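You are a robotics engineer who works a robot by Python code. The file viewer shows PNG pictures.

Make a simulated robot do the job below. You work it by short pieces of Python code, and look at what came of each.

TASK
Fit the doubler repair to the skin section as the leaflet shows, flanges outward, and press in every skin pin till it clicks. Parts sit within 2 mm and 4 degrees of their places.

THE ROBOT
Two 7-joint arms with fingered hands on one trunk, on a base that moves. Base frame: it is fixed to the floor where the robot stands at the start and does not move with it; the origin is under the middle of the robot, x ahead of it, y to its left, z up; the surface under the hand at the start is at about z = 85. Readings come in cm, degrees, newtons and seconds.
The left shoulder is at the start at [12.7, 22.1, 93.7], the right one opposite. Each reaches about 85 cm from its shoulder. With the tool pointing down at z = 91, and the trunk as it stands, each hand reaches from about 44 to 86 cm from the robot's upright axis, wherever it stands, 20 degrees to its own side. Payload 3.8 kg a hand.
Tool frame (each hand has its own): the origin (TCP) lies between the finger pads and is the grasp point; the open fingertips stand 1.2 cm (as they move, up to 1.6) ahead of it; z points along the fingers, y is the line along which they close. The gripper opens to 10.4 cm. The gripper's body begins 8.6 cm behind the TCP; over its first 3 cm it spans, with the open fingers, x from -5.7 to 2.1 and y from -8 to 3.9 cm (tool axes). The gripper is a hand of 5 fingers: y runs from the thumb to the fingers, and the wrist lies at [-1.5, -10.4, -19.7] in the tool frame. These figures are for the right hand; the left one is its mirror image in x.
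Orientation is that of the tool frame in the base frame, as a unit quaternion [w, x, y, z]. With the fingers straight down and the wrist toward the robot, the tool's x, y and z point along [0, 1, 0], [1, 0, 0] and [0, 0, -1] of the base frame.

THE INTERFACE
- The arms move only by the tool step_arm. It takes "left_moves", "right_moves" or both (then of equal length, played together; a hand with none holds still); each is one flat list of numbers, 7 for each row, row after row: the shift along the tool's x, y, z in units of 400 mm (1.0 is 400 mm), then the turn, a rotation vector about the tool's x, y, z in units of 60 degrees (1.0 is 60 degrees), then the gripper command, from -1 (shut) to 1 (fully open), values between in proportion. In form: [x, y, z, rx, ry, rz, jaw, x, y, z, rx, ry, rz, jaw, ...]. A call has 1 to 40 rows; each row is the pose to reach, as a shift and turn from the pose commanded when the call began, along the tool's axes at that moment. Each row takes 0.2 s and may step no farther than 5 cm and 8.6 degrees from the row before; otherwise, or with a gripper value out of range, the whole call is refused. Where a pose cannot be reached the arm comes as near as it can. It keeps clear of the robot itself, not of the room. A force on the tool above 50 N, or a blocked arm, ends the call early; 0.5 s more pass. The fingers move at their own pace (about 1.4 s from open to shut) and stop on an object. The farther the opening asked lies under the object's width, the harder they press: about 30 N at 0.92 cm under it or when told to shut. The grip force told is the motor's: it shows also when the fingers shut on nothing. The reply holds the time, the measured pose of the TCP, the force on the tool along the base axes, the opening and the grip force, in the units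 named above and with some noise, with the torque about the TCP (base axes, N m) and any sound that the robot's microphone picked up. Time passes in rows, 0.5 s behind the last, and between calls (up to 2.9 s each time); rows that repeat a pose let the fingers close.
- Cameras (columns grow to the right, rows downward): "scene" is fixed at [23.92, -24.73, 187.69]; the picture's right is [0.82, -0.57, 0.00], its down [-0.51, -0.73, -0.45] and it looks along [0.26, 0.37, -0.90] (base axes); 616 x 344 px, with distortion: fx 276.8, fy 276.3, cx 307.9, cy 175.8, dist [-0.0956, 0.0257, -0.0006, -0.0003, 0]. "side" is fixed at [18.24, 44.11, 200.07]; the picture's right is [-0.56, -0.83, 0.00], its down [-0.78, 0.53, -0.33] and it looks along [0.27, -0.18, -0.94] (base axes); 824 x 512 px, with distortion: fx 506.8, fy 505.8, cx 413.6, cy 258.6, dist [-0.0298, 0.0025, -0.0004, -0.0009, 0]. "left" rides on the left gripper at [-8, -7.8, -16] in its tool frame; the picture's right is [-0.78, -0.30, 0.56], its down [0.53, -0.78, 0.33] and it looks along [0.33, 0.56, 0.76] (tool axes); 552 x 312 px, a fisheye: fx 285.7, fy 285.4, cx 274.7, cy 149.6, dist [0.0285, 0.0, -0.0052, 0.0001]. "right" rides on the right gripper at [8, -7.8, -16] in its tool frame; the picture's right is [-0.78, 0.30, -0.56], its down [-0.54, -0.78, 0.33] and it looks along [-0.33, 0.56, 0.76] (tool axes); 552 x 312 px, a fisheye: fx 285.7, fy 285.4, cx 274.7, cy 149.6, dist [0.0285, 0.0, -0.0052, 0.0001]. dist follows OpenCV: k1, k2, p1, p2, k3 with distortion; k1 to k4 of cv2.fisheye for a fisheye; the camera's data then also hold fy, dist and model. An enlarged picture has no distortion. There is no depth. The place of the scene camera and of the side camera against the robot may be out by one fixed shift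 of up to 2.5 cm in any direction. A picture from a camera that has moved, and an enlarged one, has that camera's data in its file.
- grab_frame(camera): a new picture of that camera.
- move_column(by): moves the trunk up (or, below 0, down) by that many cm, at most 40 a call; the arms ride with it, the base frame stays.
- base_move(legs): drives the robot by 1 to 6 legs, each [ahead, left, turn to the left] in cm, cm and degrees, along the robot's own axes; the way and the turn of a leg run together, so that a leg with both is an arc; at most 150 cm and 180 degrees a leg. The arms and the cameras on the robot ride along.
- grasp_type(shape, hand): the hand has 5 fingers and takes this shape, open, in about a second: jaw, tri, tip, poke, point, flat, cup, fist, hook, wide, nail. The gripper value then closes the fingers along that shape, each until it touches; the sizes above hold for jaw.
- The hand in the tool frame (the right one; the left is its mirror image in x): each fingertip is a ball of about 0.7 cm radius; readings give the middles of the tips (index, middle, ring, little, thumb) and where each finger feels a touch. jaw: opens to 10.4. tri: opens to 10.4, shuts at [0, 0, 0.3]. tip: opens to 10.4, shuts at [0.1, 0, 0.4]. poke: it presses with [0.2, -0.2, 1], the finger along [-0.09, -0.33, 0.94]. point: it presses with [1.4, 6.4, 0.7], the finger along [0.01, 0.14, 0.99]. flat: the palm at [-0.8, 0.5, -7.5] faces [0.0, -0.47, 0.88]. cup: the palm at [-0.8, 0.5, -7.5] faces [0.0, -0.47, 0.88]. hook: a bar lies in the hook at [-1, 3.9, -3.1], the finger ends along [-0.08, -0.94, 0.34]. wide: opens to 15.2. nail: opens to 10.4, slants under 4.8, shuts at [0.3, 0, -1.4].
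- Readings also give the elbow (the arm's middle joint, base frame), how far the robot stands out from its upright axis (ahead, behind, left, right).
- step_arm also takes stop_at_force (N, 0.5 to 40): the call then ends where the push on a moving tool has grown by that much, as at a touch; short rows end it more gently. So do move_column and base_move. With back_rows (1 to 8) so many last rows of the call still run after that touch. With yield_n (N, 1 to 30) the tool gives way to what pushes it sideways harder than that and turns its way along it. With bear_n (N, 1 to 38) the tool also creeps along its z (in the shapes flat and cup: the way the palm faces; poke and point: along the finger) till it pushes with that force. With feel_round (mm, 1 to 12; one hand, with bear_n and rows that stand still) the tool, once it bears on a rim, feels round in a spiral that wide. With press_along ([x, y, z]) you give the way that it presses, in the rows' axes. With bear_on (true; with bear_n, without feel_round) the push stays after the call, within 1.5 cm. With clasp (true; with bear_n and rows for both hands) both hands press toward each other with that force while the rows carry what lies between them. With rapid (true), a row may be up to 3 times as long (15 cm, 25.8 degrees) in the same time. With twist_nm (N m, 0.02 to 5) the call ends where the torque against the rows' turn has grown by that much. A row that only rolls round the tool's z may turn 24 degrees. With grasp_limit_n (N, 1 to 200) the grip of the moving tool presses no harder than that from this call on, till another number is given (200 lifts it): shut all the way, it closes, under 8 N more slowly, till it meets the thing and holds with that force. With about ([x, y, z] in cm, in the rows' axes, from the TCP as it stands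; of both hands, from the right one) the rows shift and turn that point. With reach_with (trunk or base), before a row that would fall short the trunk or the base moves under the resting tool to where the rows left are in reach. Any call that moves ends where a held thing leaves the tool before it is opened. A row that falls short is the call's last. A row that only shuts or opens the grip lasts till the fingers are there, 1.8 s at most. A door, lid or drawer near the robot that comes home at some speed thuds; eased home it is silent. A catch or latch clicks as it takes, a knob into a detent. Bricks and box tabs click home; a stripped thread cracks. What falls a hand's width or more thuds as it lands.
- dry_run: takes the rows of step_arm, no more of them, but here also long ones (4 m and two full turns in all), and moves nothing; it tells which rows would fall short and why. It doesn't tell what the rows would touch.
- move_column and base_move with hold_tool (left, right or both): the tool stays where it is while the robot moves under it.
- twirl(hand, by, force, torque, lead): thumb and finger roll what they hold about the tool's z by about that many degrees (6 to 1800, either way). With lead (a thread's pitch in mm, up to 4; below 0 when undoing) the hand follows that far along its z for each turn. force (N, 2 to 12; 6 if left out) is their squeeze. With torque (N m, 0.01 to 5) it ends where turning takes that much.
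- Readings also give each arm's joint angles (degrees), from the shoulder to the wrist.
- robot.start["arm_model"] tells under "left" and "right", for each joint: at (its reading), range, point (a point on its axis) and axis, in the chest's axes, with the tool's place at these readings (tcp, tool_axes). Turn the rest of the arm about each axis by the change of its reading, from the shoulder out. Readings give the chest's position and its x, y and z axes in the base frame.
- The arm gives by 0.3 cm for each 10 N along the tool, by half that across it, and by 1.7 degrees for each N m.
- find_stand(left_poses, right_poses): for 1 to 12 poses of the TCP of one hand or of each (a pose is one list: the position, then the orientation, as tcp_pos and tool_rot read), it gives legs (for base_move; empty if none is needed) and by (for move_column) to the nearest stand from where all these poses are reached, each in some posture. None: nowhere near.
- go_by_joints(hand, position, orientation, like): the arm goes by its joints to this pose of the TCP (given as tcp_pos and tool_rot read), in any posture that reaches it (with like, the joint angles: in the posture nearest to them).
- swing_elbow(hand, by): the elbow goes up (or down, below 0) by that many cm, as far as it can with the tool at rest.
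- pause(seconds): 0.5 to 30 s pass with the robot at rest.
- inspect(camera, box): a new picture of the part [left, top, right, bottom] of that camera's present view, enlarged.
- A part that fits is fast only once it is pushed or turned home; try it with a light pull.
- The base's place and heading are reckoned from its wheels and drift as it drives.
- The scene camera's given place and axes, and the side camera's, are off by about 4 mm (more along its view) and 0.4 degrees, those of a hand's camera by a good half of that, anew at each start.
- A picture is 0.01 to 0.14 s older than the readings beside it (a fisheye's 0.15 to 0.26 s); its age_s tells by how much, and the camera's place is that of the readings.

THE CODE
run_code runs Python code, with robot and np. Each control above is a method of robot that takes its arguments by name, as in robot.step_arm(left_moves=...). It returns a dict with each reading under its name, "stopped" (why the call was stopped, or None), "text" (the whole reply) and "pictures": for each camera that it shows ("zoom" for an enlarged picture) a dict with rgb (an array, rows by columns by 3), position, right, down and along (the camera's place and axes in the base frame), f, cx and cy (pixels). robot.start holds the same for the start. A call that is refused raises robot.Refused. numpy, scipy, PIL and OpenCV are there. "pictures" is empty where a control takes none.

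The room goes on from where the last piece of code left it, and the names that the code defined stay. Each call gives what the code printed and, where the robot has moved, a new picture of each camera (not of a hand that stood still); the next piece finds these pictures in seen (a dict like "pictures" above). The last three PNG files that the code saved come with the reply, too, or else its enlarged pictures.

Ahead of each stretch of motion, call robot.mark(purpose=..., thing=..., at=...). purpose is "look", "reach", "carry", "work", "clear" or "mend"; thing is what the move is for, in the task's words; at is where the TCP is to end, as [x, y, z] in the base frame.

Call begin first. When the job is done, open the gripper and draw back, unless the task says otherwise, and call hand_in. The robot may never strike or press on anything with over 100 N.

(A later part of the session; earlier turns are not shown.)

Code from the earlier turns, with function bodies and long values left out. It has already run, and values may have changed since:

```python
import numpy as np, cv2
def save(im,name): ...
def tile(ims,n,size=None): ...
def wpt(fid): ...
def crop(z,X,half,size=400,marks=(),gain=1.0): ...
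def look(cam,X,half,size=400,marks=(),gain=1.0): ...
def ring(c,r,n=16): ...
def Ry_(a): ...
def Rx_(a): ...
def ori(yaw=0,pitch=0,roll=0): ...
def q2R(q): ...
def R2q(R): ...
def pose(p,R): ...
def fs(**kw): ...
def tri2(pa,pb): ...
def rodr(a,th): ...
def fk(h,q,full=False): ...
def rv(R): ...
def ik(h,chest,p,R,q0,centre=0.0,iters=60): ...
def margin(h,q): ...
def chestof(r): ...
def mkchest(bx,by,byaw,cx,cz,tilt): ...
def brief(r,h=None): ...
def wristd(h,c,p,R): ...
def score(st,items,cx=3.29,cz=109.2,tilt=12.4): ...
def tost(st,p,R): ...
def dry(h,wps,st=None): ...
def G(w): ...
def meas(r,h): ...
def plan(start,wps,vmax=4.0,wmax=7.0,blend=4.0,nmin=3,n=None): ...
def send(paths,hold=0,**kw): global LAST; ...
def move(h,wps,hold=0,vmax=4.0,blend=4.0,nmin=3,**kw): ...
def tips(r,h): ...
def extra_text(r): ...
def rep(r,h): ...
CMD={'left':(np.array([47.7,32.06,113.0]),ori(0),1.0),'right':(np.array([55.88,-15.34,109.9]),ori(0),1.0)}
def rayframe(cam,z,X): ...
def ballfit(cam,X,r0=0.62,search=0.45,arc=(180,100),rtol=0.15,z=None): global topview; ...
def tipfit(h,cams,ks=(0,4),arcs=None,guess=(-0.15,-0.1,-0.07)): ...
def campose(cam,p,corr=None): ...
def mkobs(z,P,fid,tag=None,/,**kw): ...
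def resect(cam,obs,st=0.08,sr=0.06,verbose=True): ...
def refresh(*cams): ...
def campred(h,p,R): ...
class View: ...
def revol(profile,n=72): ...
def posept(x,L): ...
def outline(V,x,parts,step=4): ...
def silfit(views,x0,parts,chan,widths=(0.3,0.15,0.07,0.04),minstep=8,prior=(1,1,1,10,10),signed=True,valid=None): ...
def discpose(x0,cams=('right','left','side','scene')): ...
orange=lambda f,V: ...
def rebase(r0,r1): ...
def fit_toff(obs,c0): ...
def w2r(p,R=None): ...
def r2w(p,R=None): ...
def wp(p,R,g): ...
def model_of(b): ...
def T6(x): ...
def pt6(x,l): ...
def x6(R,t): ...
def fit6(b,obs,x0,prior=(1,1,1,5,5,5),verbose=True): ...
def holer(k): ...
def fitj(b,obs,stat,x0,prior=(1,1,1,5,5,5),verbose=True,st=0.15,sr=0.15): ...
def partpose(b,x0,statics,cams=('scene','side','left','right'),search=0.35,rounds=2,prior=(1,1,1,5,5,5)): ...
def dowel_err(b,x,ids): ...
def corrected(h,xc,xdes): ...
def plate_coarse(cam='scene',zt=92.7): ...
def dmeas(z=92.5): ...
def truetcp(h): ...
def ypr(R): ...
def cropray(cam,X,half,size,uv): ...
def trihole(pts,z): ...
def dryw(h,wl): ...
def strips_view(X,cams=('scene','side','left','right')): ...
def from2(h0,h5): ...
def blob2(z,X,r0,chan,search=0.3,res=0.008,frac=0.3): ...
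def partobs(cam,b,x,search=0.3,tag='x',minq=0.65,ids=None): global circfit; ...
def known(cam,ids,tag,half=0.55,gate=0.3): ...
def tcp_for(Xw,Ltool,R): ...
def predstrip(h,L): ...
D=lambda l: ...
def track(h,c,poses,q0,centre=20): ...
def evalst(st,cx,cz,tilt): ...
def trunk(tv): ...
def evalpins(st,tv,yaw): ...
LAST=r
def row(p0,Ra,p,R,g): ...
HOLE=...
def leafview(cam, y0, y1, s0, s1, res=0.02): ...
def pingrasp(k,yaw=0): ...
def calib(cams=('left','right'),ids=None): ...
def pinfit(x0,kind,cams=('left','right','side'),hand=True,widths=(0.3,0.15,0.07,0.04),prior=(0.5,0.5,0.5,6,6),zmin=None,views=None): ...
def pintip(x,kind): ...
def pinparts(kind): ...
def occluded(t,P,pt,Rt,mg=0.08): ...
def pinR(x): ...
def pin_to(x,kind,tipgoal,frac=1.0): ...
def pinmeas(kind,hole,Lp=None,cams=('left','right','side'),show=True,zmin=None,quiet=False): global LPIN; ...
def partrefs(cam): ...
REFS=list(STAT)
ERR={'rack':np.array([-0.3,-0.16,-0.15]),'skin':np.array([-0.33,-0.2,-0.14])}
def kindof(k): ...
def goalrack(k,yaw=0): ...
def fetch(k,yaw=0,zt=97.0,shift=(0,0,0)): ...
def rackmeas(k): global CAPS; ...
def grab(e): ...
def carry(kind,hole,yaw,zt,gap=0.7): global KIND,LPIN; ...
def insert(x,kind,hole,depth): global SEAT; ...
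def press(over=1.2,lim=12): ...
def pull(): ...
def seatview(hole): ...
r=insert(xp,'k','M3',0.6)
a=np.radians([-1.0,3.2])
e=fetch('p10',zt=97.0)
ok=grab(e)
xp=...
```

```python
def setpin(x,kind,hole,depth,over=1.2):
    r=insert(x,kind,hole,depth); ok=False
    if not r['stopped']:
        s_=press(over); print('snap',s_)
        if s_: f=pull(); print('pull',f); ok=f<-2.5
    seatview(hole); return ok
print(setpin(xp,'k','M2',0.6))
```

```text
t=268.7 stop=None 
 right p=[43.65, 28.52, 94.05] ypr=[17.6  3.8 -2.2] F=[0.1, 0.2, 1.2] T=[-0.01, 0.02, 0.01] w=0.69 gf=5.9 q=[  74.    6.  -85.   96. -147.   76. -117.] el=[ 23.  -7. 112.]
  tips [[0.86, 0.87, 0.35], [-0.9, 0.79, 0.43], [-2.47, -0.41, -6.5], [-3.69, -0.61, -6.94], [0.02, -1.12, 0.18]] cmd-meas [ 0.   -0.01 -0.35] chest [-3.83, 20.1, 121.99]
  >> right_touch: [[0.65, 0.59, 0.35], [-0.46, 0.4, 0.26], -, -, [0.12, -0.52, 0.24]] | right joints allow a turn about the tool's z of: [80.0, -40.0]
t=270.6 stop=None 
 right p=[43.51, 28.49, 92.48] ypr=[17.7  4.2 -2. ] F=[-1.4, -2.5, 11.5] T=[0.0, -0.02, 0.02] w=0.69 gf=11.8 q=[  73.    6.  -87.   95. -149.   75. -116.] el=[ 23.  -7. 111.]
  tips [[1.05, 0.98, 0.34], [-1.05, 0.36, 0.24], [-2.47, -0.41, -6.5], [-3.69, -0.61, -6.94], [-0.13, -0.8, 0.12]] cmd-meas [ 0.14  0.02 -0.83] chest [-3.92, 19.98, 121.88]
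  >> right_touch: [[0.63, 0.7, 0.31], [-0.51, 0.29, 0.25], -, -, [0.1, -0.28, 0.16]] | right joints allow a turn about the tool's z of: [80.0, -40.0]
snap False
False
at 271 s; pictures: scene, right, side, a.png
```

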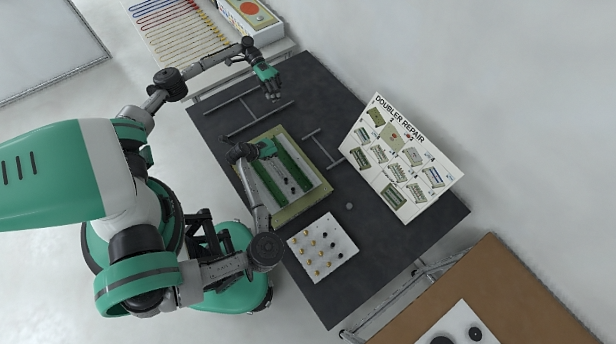

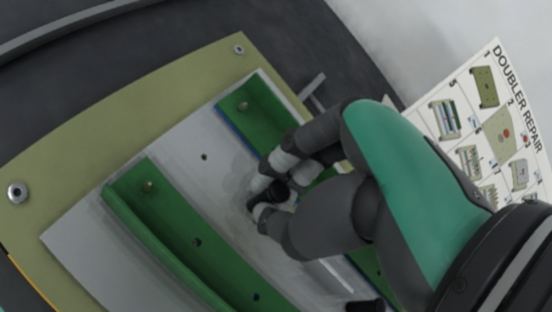

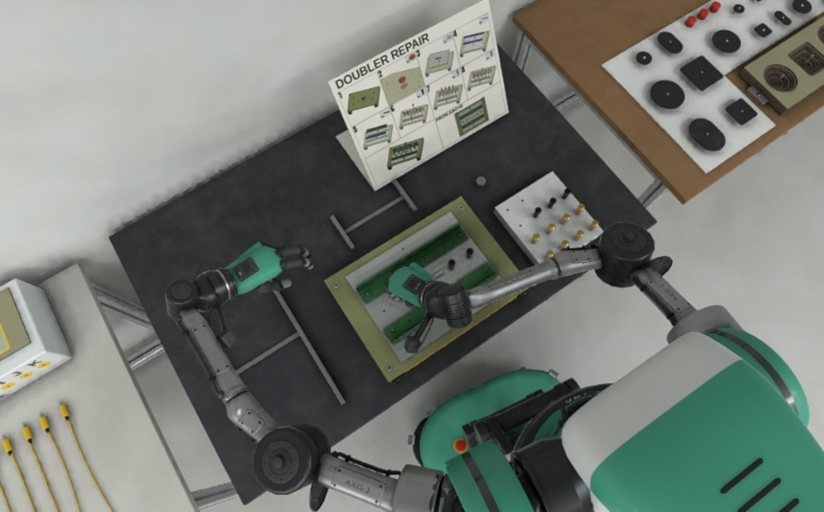

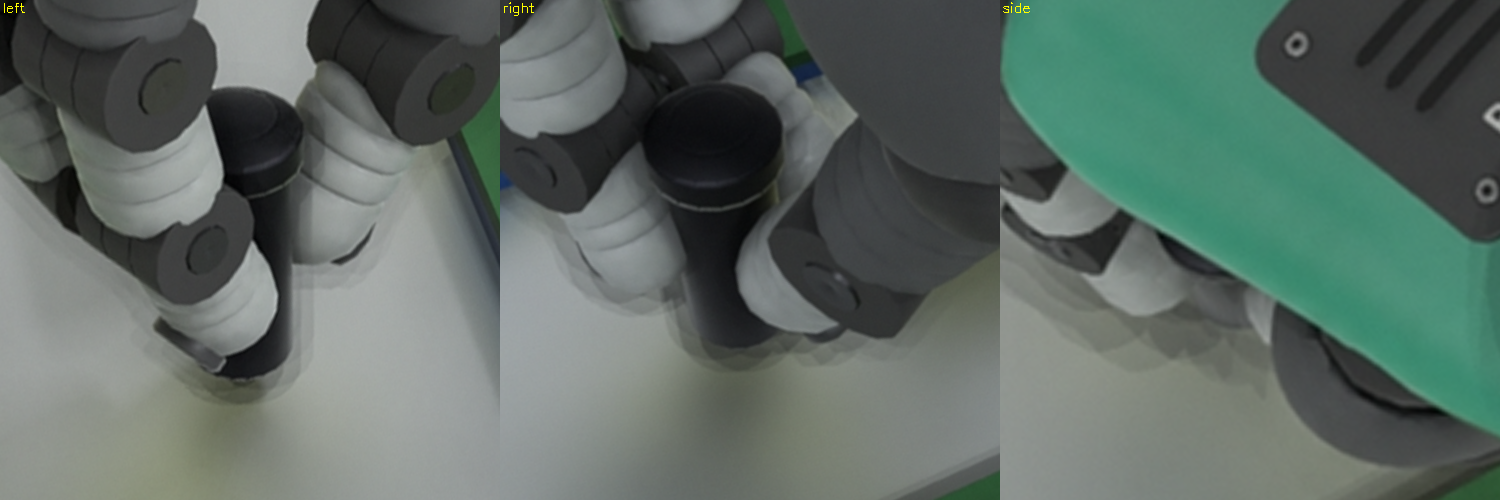

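```python
refresh(); calib(('left','right'),REFS)
x0=np.r_[HOLE['M2']+[0,0,0.2],-2,1]
xq,sd,info,ims,VW=pinfit(x0,'k',cams=('left','right'),zmin=HOLE['M2'][2]+0.02,prior=(0.02,0.02,0.3,6,6)); print(xq-np.r_[HOLE['M2'],0,0],sd,info)
save(tile(ims,2),'a.png')
```

```text
resect left 5 dt(world) [-0.089 -0.091 -0.045] dr [-0.043  0.006 -0.004] res med 0.002 max 0.003
resect right 2 dt(world) [-0.191  0.048  0.205] dr [ 0.017 -0.021  0.012] res med 0.003 max 0.003
[ 0.036  0.032  0.391 -5.24   2.736] [0.007 0.006 0.004 0.109 0.159] [('left', 0.22, -0.006), ('right', 0.35, -0.0)]
at 271 s; pictures: a.png
```

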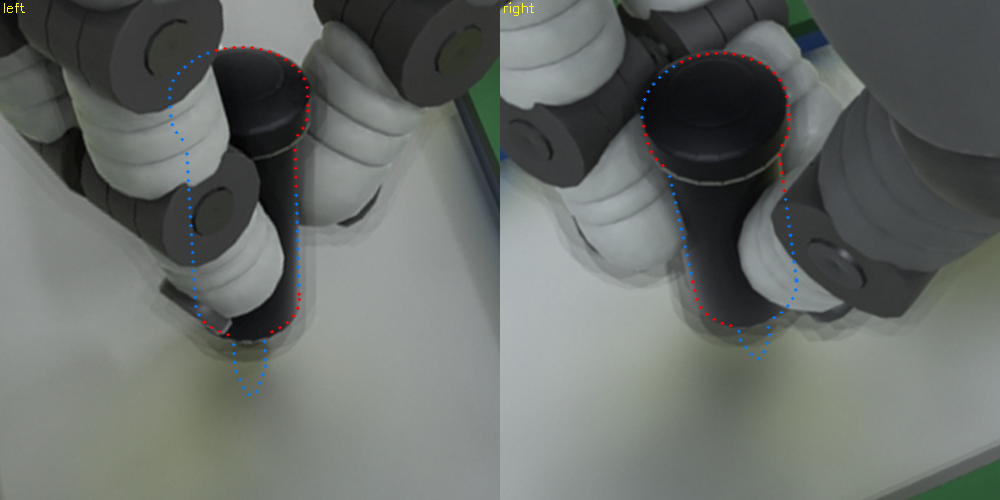

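```python
p,R,g=CMD['right']; d=np.array([-0.15,-0.28,0])
r=send({'right':[(p+d*0.6,R,g),(p+d,R,g)]+[(p+d-[0,0,dz],R,g) for dz in(0.2,0.4,0.55)]},hold=1,stop_at_force=14,grasp_limit_n=14); rep(r,'right')
if 'snap' in r['text']: print('pull',pull())
seatview('M2')
```

```text
t=272.0 stop=None 
 right p=[43.61, 28.31, 92.21] ypr=[17.7  4.5 -1.9] F=[-0.2, 0.2, 15.5] T=[0.09, -0.07, -0.01] w=0.45 gf=14.2 q=[  72.    6.  -87.   96. -149.   74. -116.] el=[ 23.  -8. 111.]
  tips [[0.89, 1.13, 0.48], [-0.86, 0.5, 0.26], [-2.47, -0.41, -6.5], [-3.69, -0.61, -6.94], [0.02, -0.68, 0.15]] cmd-meas [-0.11 -0.08 -1.11] chest [-3.96, 20.0, 121.89]
  >> right_touch: [[0.66, 0.74, 0.38], [-0.47, 0.5, 0.24], -, -, [0.04, -0.21, 0.27]] | right joints allow a turn about the tool's z of: [70.0, -40.0] | heard: snap
t=273.3 stop=None 
 right p=[43.4, 28.23, 92.94] ypr=[17.6  3.8 -2.2] F=[-0.1, 1.1, -6.8] T=[-0.03, 0.01, 0.01] w=0.43 gf=8.3 q=[  73.    6.  -87.   96. -148.   75. -116.] el=[ 23.  -8. 111.]
  tips [[0.89, 1.13, 0.48], [-0.92, 0.7, 0.38], [-2.47, -0.41, -6.5], [-3.69, -0.61, -6.94], [0.05, -0.9, 0.28]] cmd-meas [ 0.1  -0.   -0.28] chest [-3.73, 20.12, 121.91]
  >> left_mean force: [0.14, -0.03, 0.03] | right_mean force: [0.79, 1.22, -6.47] | right_touch: [[0.62, 0.73, 0.58], [-0.37, 0.62, 0.49], -, -, [0.23, -0.26, 0.14]] | right joints allow a turn about the tool's z of: [80.0, -40.0]
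pull -6.47
at 273 s; pictures: scene, right, side, a.png
```

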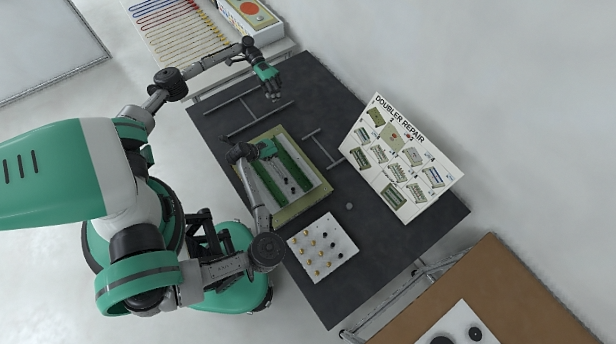

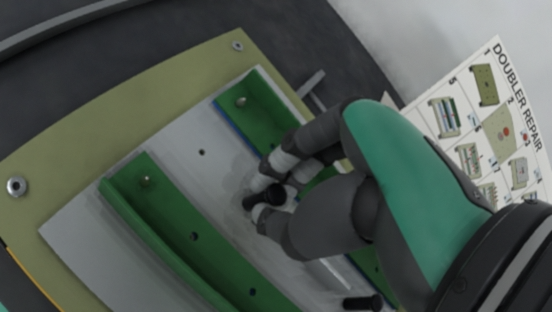

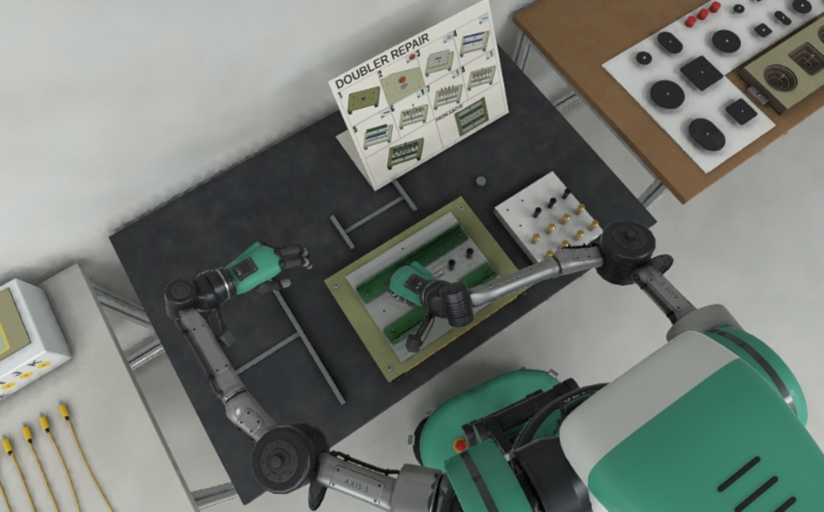

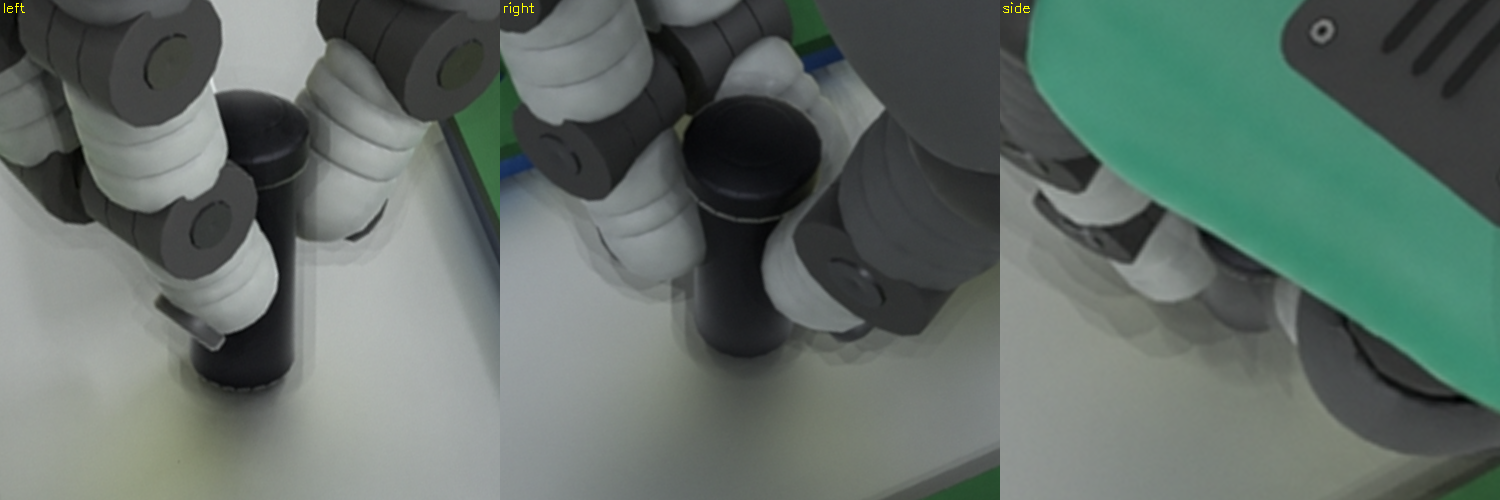

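```python
REFS.remove('d_M2')
def press(over=1.4,lim=13,side=(-0.13,-0.13)):
    p,R,g=CMD['right']; z0=p[2]; z1=SEAT[2]-over; n=max(3,int(np.ceil((z0-z1)/0.33)))
    s=R@np.r_[side[1],side[0],0]
    r=send({'right':[(np.r_[SEAT[:2]+s[:2]*min(1,(i+1)/3),z_],R,g) for i,z_ in enumerate(np.linspace(z0,z1,n+1)[1:])]},hold=1,stop_at_force=26,grasp_limit_n=lim); rep(r,'right')
    return 'snap' in r['text'] or 'click' in r['text']
def checkpins(holes,cams=('left','side','scene'),name='b.png'):
    refresh(); calib(('left',),REFS); out=[]
    for h in holes:
        kind='k' if h[0] in 'FNM' else 'b'
        x,sd,info,ims,VW=pinfit(np.r_[HOLE[h],0,0],kind,cams=cams,hand=False,zmin=HOLE[h][2]+0.02,prior=(0.03,0.03,0.3,6,6),widths=(0.25,0.12,0.06,0.04))
        print(h,(x-np.r_[HOLE[h],0,0]).round(2),[(a,b) for a,b,_ in info]); out+=[cv2.resize(i,(300,300),interpolation=cv2.INTER_AREA) for i in ims]
    save(tile(out,6 if len(cams)==3 else 4),name)
e=fetch('p11',zt=97.0)
checkpins(['M4','M3','M2'])
```

```text
t=278.9 stop=None 
 right p=[43.18, -9.42, 90.83] ypr=[-0.2 -0.2  0.3] F=[-0.1, -0.2, -0.1] T=[-0.01, 0.01, 0.04] w=2.66 gf=0.1 q=[  66.   63.  -76.  113. -133.   57. -131.] el=[  5. -29. 115.]
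  tips [[0.79, 2.11, 0.39], [-0.79, 2.12, 0.38], [-2.55, -0.69, -5.49], [-3.59, -0.77, -6.21], [0.0, -2.04, 0.3]] cmd-meas [ 0.29 -0.12 -0.16] chest [-3.84, 20.16, 121.97]
  >> left_mean force: [0.09, 0.27, 0.3] | right_mean force: [0.04, 0.29, 0.05] | right joints allow a turn about the tool's z of: [320.0, -20.0]
rack pin in tool [0.22 0.52 0.23] [('right', 0.46, -0.002)] -> shift [ 0.26  0.08 -0.  ]
resect left 6 dt(world) [-0.033 -0.115  0.102] dr [-0.003 -0.076 -0.053] res med 0.005 max 0.012
M4 [ 0.01  0.01  0.09 -1.01  0.82] [('left', 0.6), ('side', 0.88), ('scene', 0.85)]
M3 [ 0.02 -0.    0.06  0.66  1.29] [('left', 0.58), ('side', 0.87), ('scene', 0.83)]
M2 [ 0.01  0.    0.06  1.06 -0.95] [('left', 0.83), ('side', 0.72), ('scene', 0.88)]
at 279 s; pictures: scene, right, side, a.png, b.png
```

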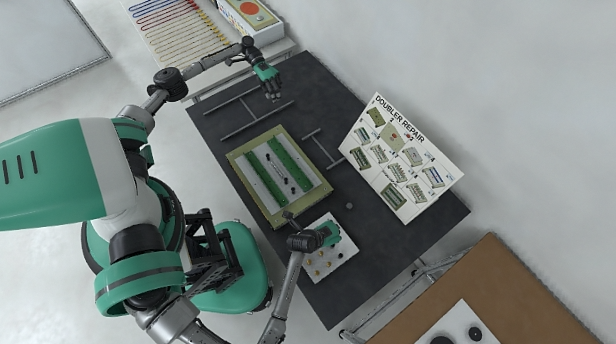

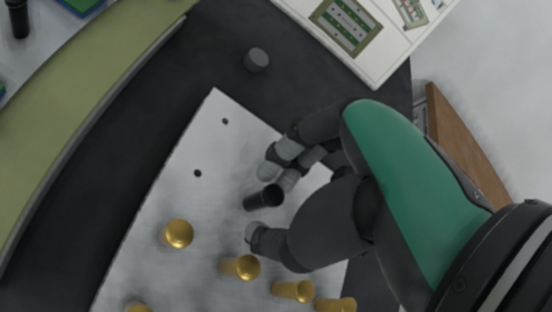

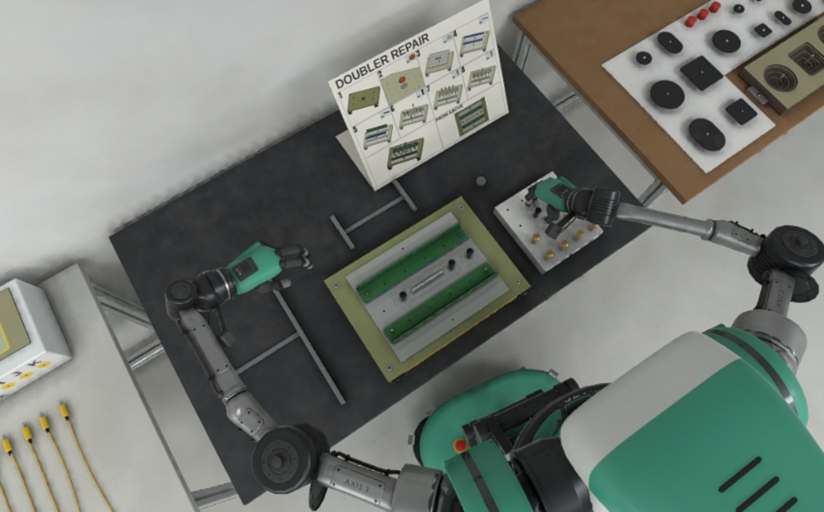

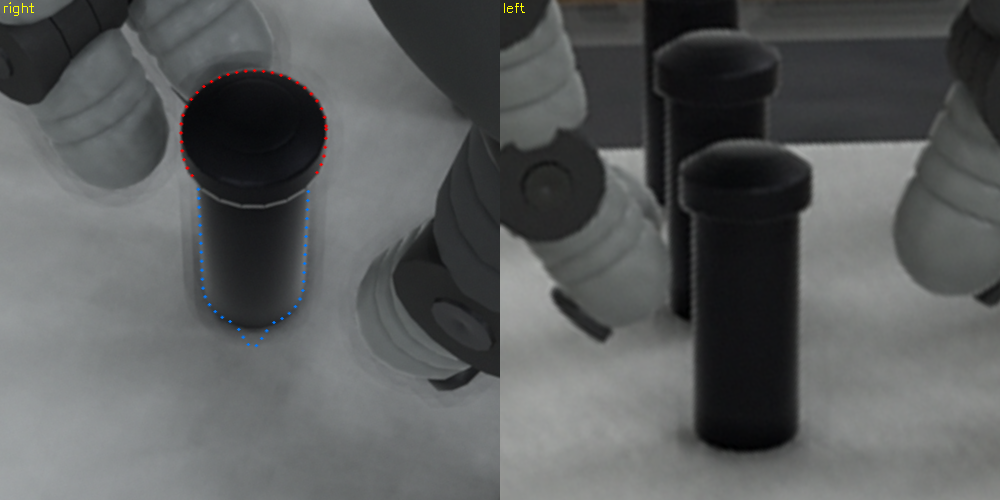

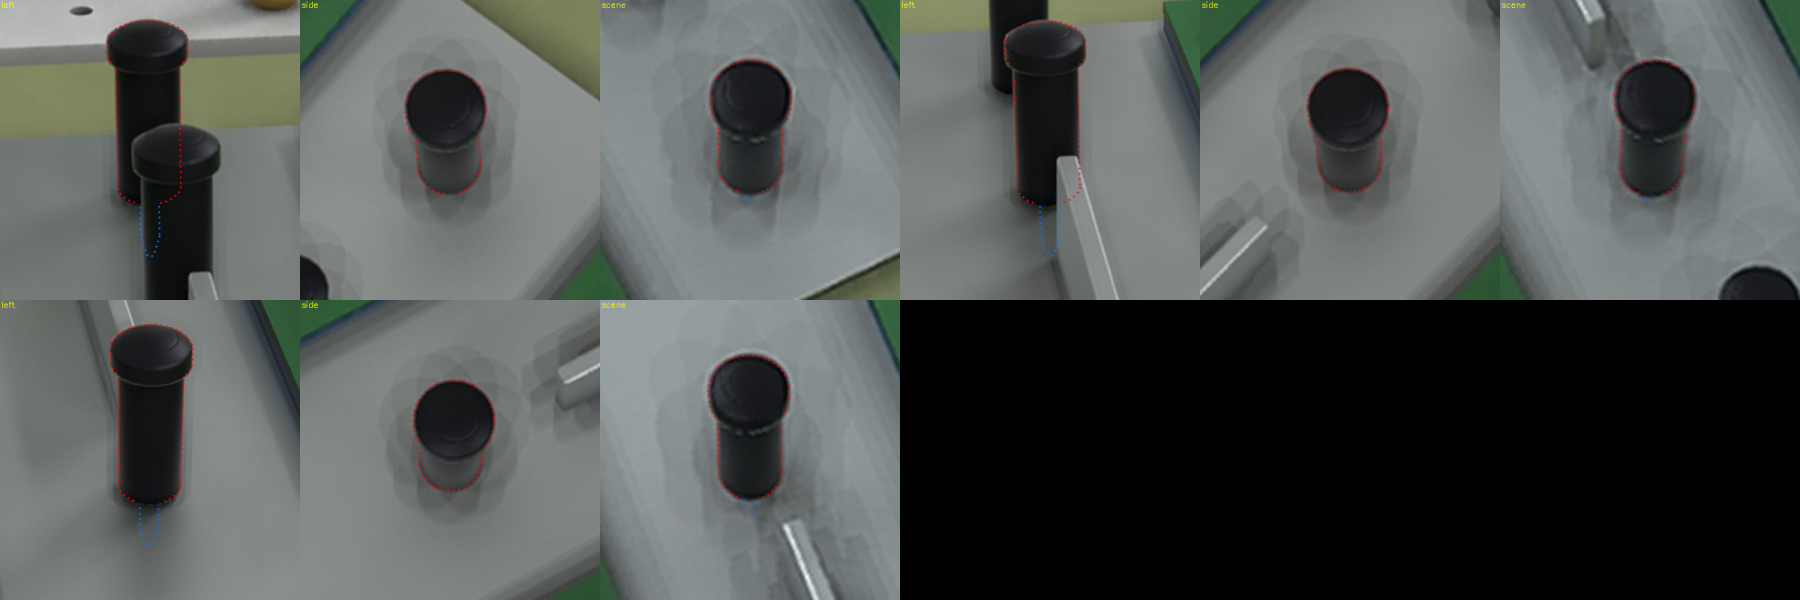

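```python
a=np.radians([-1.3,3.4]); LP0=(np.array([0.18,0.13,2.67]),np.r_[a,-np.sqrt(1-a@a)]); ERR['skin']=np.array([-0.4,-0.04,0.04])
ok=grab(e); print(ok)
if ok: xp=carry('k','M1',22,99.3)
```

```text
t=281.2 stop=None 
 right p=[43.66, -9.44, 90.83] ypr=[-0.2 -0.2  0.3] F=[0.0, 0.8, -0.3] T=[0.03, 0.0, -0.02] w=0.54 gf=7.7 q=[  66.   62.  -76.  112. -133.   57. -132.] el=[  6. -29. 115.]
  tips [[0.91, 1.02, 0.43], [-0.87, 0.78, 0.3], [-2.44, -0.71, -6.26], [-3.61, -0.77, -6.94], [-0.01, -1.02, 0.32]] cmd-meas [ 0.07 -0.01 -0.16] chest [-3.84, 20.16, 121.97]
  >> left_mean force: [0.01, -0.03, 0.01] | right_mean force: [0.33, 0.25, -0.13] | right_touch: [[0.57, 0.73, 0.29], [-0.5, 0.53, 0.3], -, -, [0.08, -0.39, 0.31]] | right joints allow a turn about the tool's z of: [320.0, -20.0]
True
t=286.5 stop=None 
 right p=[43.76, 33.5, 95.03] ypr=[21.7  3.6 -1. ] F=[0.2, 0.3, -0.2] T=[-0.02, -0.03, -0.01] w=0.43 gf=8.2 q=[  79.   -2.  -88.   88. -141.   72. -117.] el=[ 24.  -3. 114.]
  tips [[0.87, 0.97, 0.38], [-0.93, 0.78, 0.37], [-2.48, -0.41, -6.54], [-3.69, -0.65, -7.08], [-0.13, -1.02, 0.36]] cmd-meas [-0.04  0.01 -0.  ] chest [-3.81, 20.11, 122.12]
  >> left_mean force: [0.01, -0.04, -0.21] | right_mean force: [0.19, -0.1, -0.37] | right_touch: [[0.53, 0.75, 0.3], [-0.52, 0.5, 0.35], -, -, [0.06, -0.44, 0.33]] | right joints allow a turn about the tool's z of: [50.0, -40.0]
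pin [44.08 33.9  92.44 -1.62  0.26] [('left', 0.42, 0.003), ('right', 0.43, -0.001), ('side', 0.11, -0.004)] | tip-hole [ 0.23 -0.12  0.74] | in tool [0.15 0.13 2.6 ] [0.5 4.4] | tcp err [-0.17 -0.11  0.01]
at 286 s; pictures: scene, right, side, a.png
```

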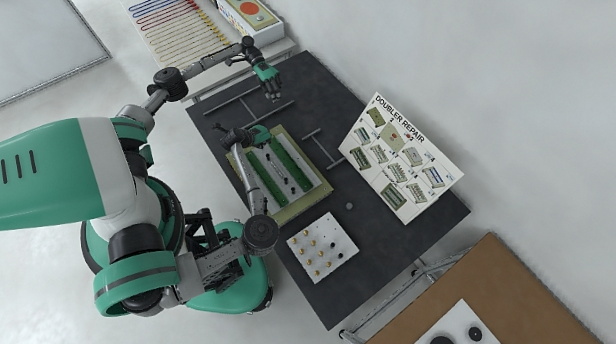

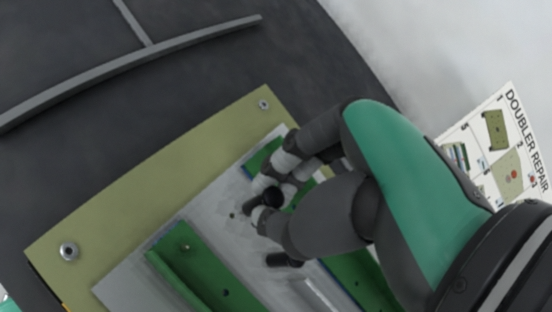

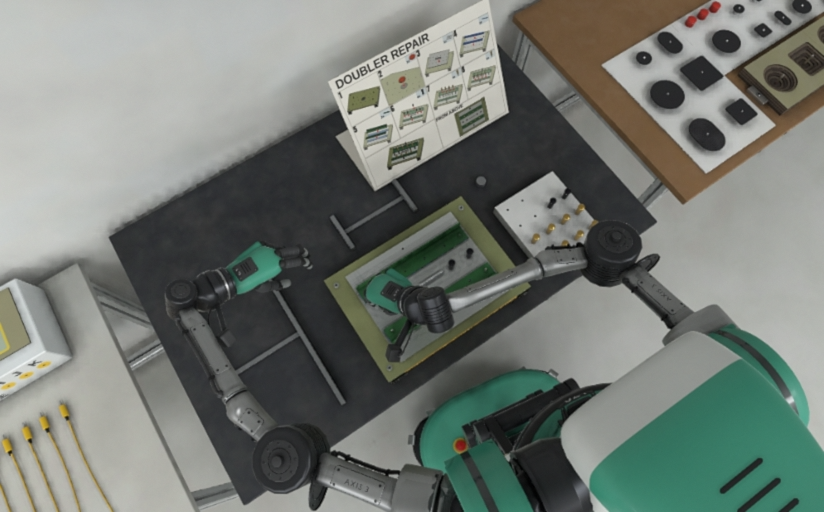

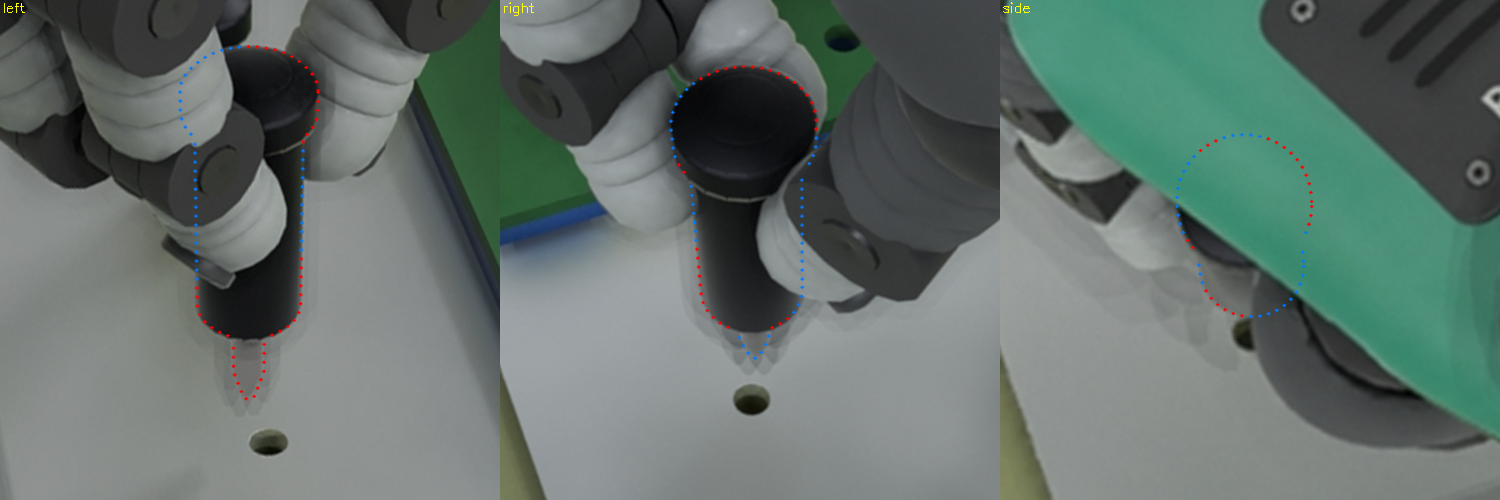

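```python
print(setpin(xp,'k','M1',0.6,over=1.4))
```

```text
t=288.1 stop=None 
 right p=[43.33, 33.51, 93.98] ypr=[21.5  4.2  0.1] F=[1.0, -0.2, 2.1] T=[-0.02, -0.03, -0.02] w=0.56 gf=7.9 q=[  77.   -1.  -89.   89. -143.   70. -116.] el=[ 24.  -4. 113.]
  tips [[0.87, 0.97, 0.38], [-0.93, 0.78, 0.37], [-2.48, -0.41, -6.54], [-3.69, -0.65, -7.08], [0.01, -0.95, 0.32]] cmd-meas [ 0.14  0.01 -0.3 ] chest [-3.84, 20.09, 122.13]
  >> right_touch: [[0.58, 0.54, 0.32], [-0.51, 0.47, 0.49], -, -, [0.12, -0.54, 0.3]] | right joints allow a turn about the tool's z of: [60.0, -40.0]
t=290.0 stop=None 
 right p=[43.53, 33.28, 92.37] ypr=[21.6  4.7  0. ] F=[1.8, -0.9, 13.6] T=[0.04, -0.1, 0.02] w=0.6 gf=12.9 q=[  76.   -1.  -91.   88. -145.   68. -114.] el=[ 24.  -4. 113.]
  tips [[0.91, 0.94, 0.31], [-0.9, 0.49, 0.19], [-2.48, -0.41, -6.54], [-3.65, -0.59, -7.08], [-0.06, -0.55, 0.11]] cmd-meas [-0.14  0.07 -0.94] chest [-3.82, 20.05, 122.14]
  >> right_touch: [[0.72, 0.74, 0.34], [-0.53, 0.3, 0.73], -, -, [0.04, -0.19, 0.16]] | right joints allow a turn about the tool's z of: [60.0, -40.0] | heard: snap
snap True
t=291.3 stop=None 
 right p=[43.3, 33.37, 92.91] ypr=[21.5  4.1  0.3] F=[0.7, -1.6, -6.7] T=[-0.03, 0.02, -0.01] w=0.41 gf=8.0 q=[  77.   -0.  -90.   89. -144.   69. -115.] el=[ 24.  -4. 113.]
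  tips [[0.85, 1.07, 0.39], [-0.96, 0.52, 0.32], [-2.48, -0.41, -6.54], [-3.65, -0.59, -7.08], [-0.02, -0.59, 0.26]] cmd-meas [ 0.09 -0.02 -0.09] chest [-3.66, 20.09, 122.11]
  >> left_mean force: [-0.09, 0.16, 0.11] | right_mean force: [0.9, -1.35, -7.13] | right_touch: [[0.64, 0.91, 0.38], [-0.49, 0.51, 0.45], -, -, [-0.03, -0.14, 0.23]] | right joints allow a turn about the tool's z of: [60.0, -40.0]
pull -7.13
True
at 291 s; pictures: scene, right, side, a.png
```

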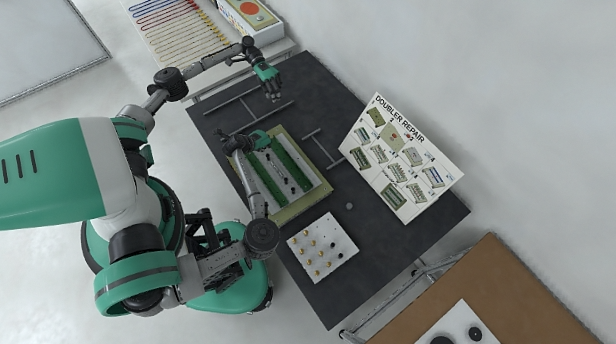

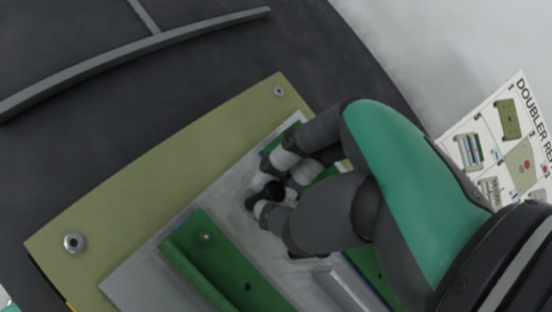

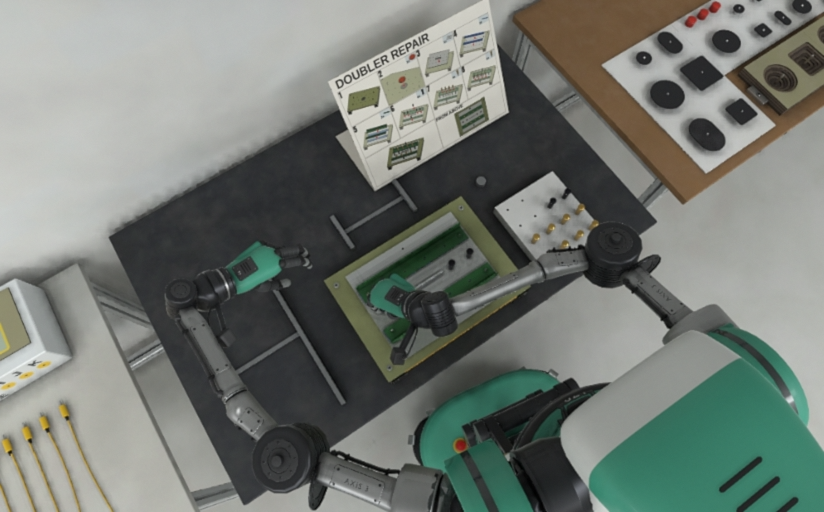

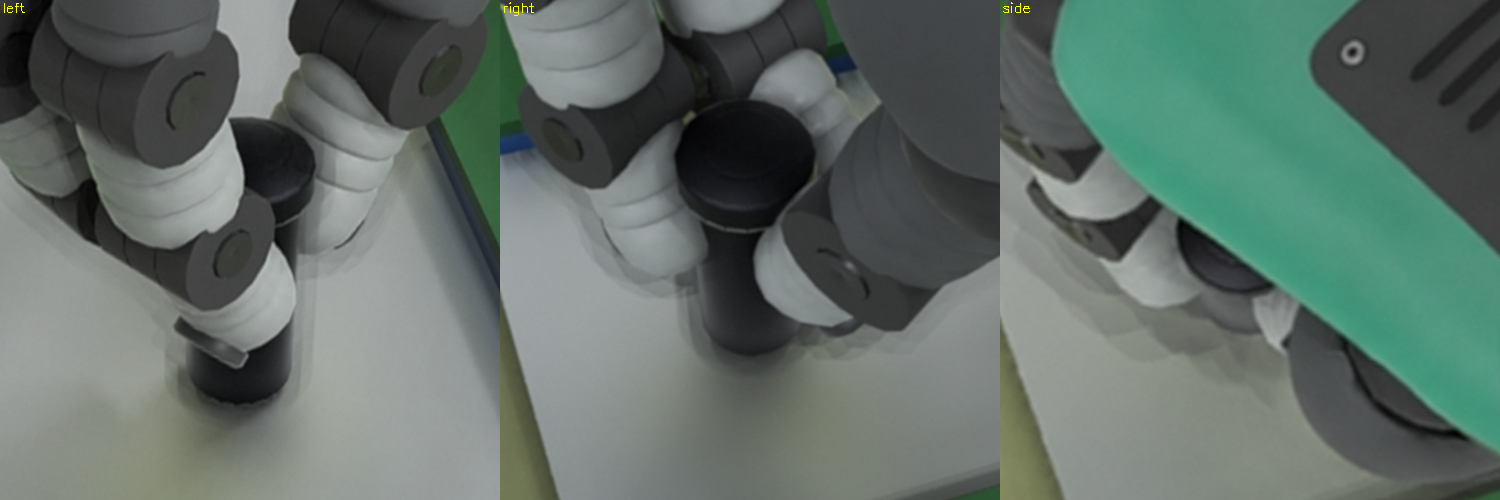

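```python
REFS.remove('d_M1')
def pull():
    p,R,g=CMD['right']; zm=LAST['right_tcp_pos'][2]
    r=send({'right':[(np.r_[p[:2],z_],R,g) for z_ in((p[2]+zm)/2,zm+0.05,zm+0.3)]},hold=2,grasp_limit_n=7.9); rep(r,'right')
    return r['right_mean force'][2]
ERR['rack']=np.array([-0.5,0.03,0.05])
e=fetch('p12',zt=97.0)
checkpins(['M1','M2'])
```

```text
t=298.1 stop=None 
 right p=[43.32, -13.96, 90.91] ypr=[-0.2  0.1  0.1] F=[0.5, -0.4, 1.1] T=[0.03, 0.03, -0.02] w=2.73 gf=0.0 q=[  72.   68.  -82.  110. -127.   51. -137.] el=[  4. -30. 117.]
  tips [[0.91, 2.04, 0.4], [-0.8, 2.1, 0.41], [-2.49, -0.68, -5.6], [-3.61, -0.75, -6.22], [0.02, -2.1, 0.27]] cmd-meas [ 0.25 -0.03 -0.24] chest [-3.83, 20.09, 121.76]
  >> left_mean force: [0.04, 0.08, 0.02] | right_mean force: [0.09, 0.31, -0.03] | right joints allow a turn about the tool's z of: [330.0, -20.0]
rack pin in tool [0.16 0.29 0.33] [('right', 0.45, -0.002)] -> shift [ 0.03  0.02 -0.  ]
resect left 5 dt(world) [-0.107 -0.137  0.05 ] dr [ 0.004 -0.038  0.006] res med 0.007 max 0.014
M1 [-0.01 -0.    0.05 -1.03 -0.53] [('left', 0.68), ('side', 0.93), ('scene', 0.84)]
M2 [ 0.01 -0.    0.06  0.94 -0.91] [('left', 0.77), ('side', 0.73), ('scene', 0.91)]
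at 298 s; pictures: scene, right, side, a.png, b.png
```

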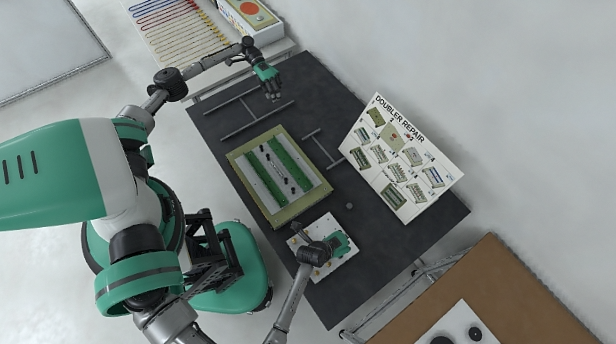

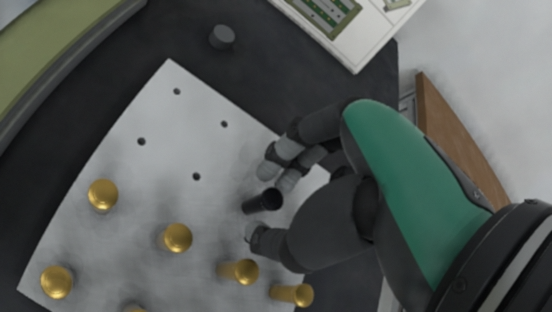

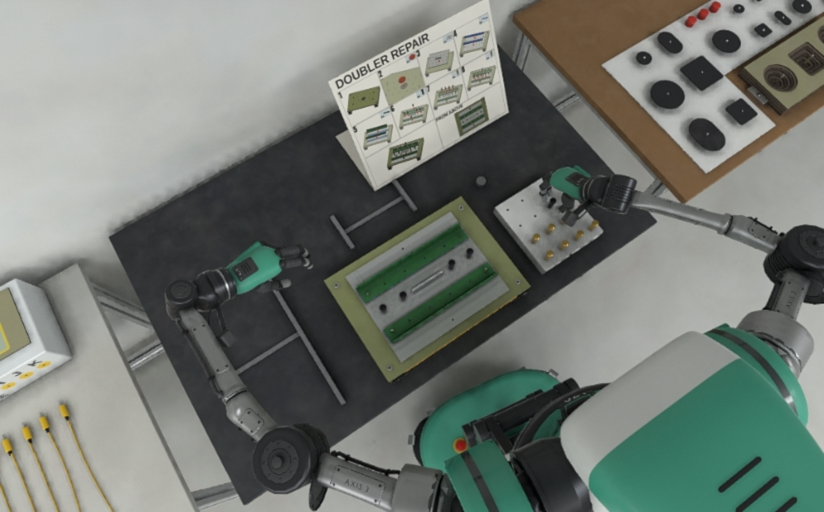

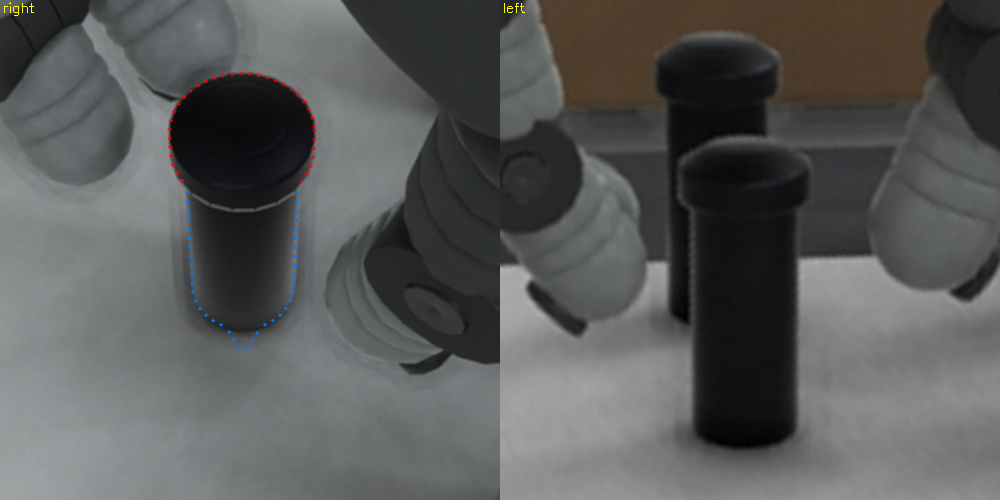

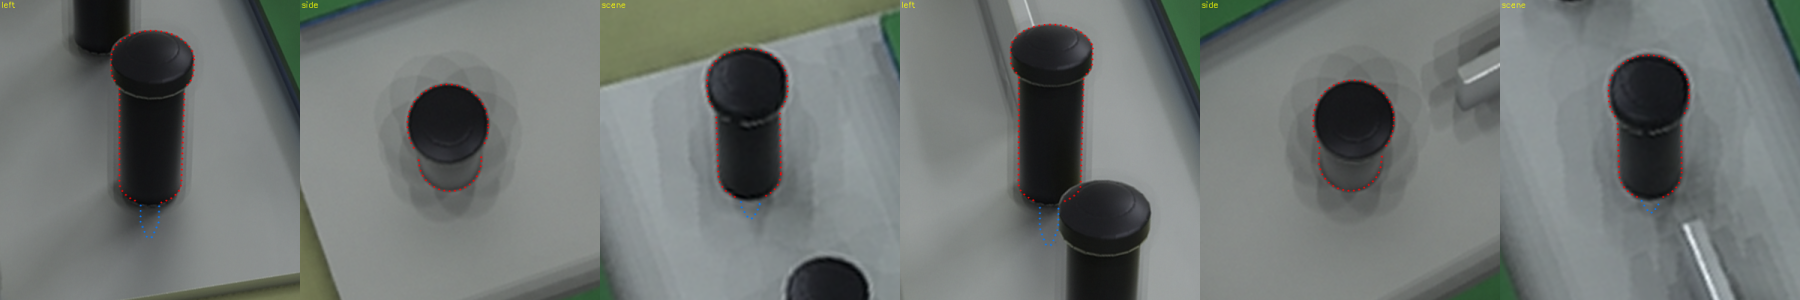

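```python
a=np.radians([-0.9,3.6]); LP0=(np.array([0.17,0.13,2.66]),np.r_[a,-np.sqrt(1-a@a)]); ERR['skin']=np.array([-0.35,-0.04,0.04])
ok=grab(e); print(ok)
if ok: xp=carry('k','F0',28,98.5)
```

```text
t=300.6 stop=None 
 right p=[43.44, -13.91, 90.85] ypr=[-0.1  0.1  0.1] F=[-0.4, -0.2, -0.6] T=[-0.02, 0.01, -0.01] w=0.62 gf=7.3 q=[  72.   68.  -82.  110. -127.   51. -137.] el=[  4. -30. 116.]
  tips [[0.88, 0.9, 0.45], [-0.88, 0.95, 0.33], [-2.45, -0.7, -6.24], [-3.55, -0.66, -6.76], [0.01, -0.97, 0.27]] cmd-meas [ 0.16 -0.06 -0.18] chest [-3.83, 20.09, 121.76]
  >> left_mean force: [0.12, -0.12, 0.1] | right_mean force: [0.14, -0.24, 0.11] | right_touch: [[0.62, 0.55, 0.26], [-0.54, 0.51, 0.29], -, -, [0.01, -0.48, 0.14]] | right joints allow a turn about the tool's z of: [330.0, -20.0]
True
t=305.3 stop=None 
 right p=[53.66, 21.89, 95.44] ypr=[27.9  3.6 -0.5] F=[1.0, 0.1, -0.2] T=[-0.02, 0.0, -0.02] w=0.52 gf=8.2 q=[  81.   12.  -85.   80. -126.   55. -144.] el=[ 24. -11. 115.]
  tips [[0.9, 0.83, 0.36], [-0.94, 1.0, 0.47], [-2.58, -0.48, -6.54], [-3.7, -0.44, -7.14], [-0.12, -0.99, 0.32]] cmd-meas [-0.02  0.05 -0.43] chest [-3.75, 20.12, 121.94]
  >> left_mean force: [-0.03, -0.3, -0.07] | right_mean force: [0.67, -0.01, 0.16] | right_touch: [[0.47, 0.48, 0.27], [-0.6, 0.58, 0.45], -, -, [-0.1, -0.5, 0.21]] | right joints allow a turn about the tool's z of: [90.0, -10.0]
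pin [54.07 22.31 92.64  1.42  1.59] [('left', 0.58, -0.004), ('right', 0.41, -0.006), ('side', 0.09, 0.013)] | tip-hole [ 0.17 -0.15  0.94] | in tool [0.15 0.12 2.66] [-2.4  4.3] | tcp err [-0.12 -0.22  0.27]
at 305 s; pictures: scene, right, side, a.png
```

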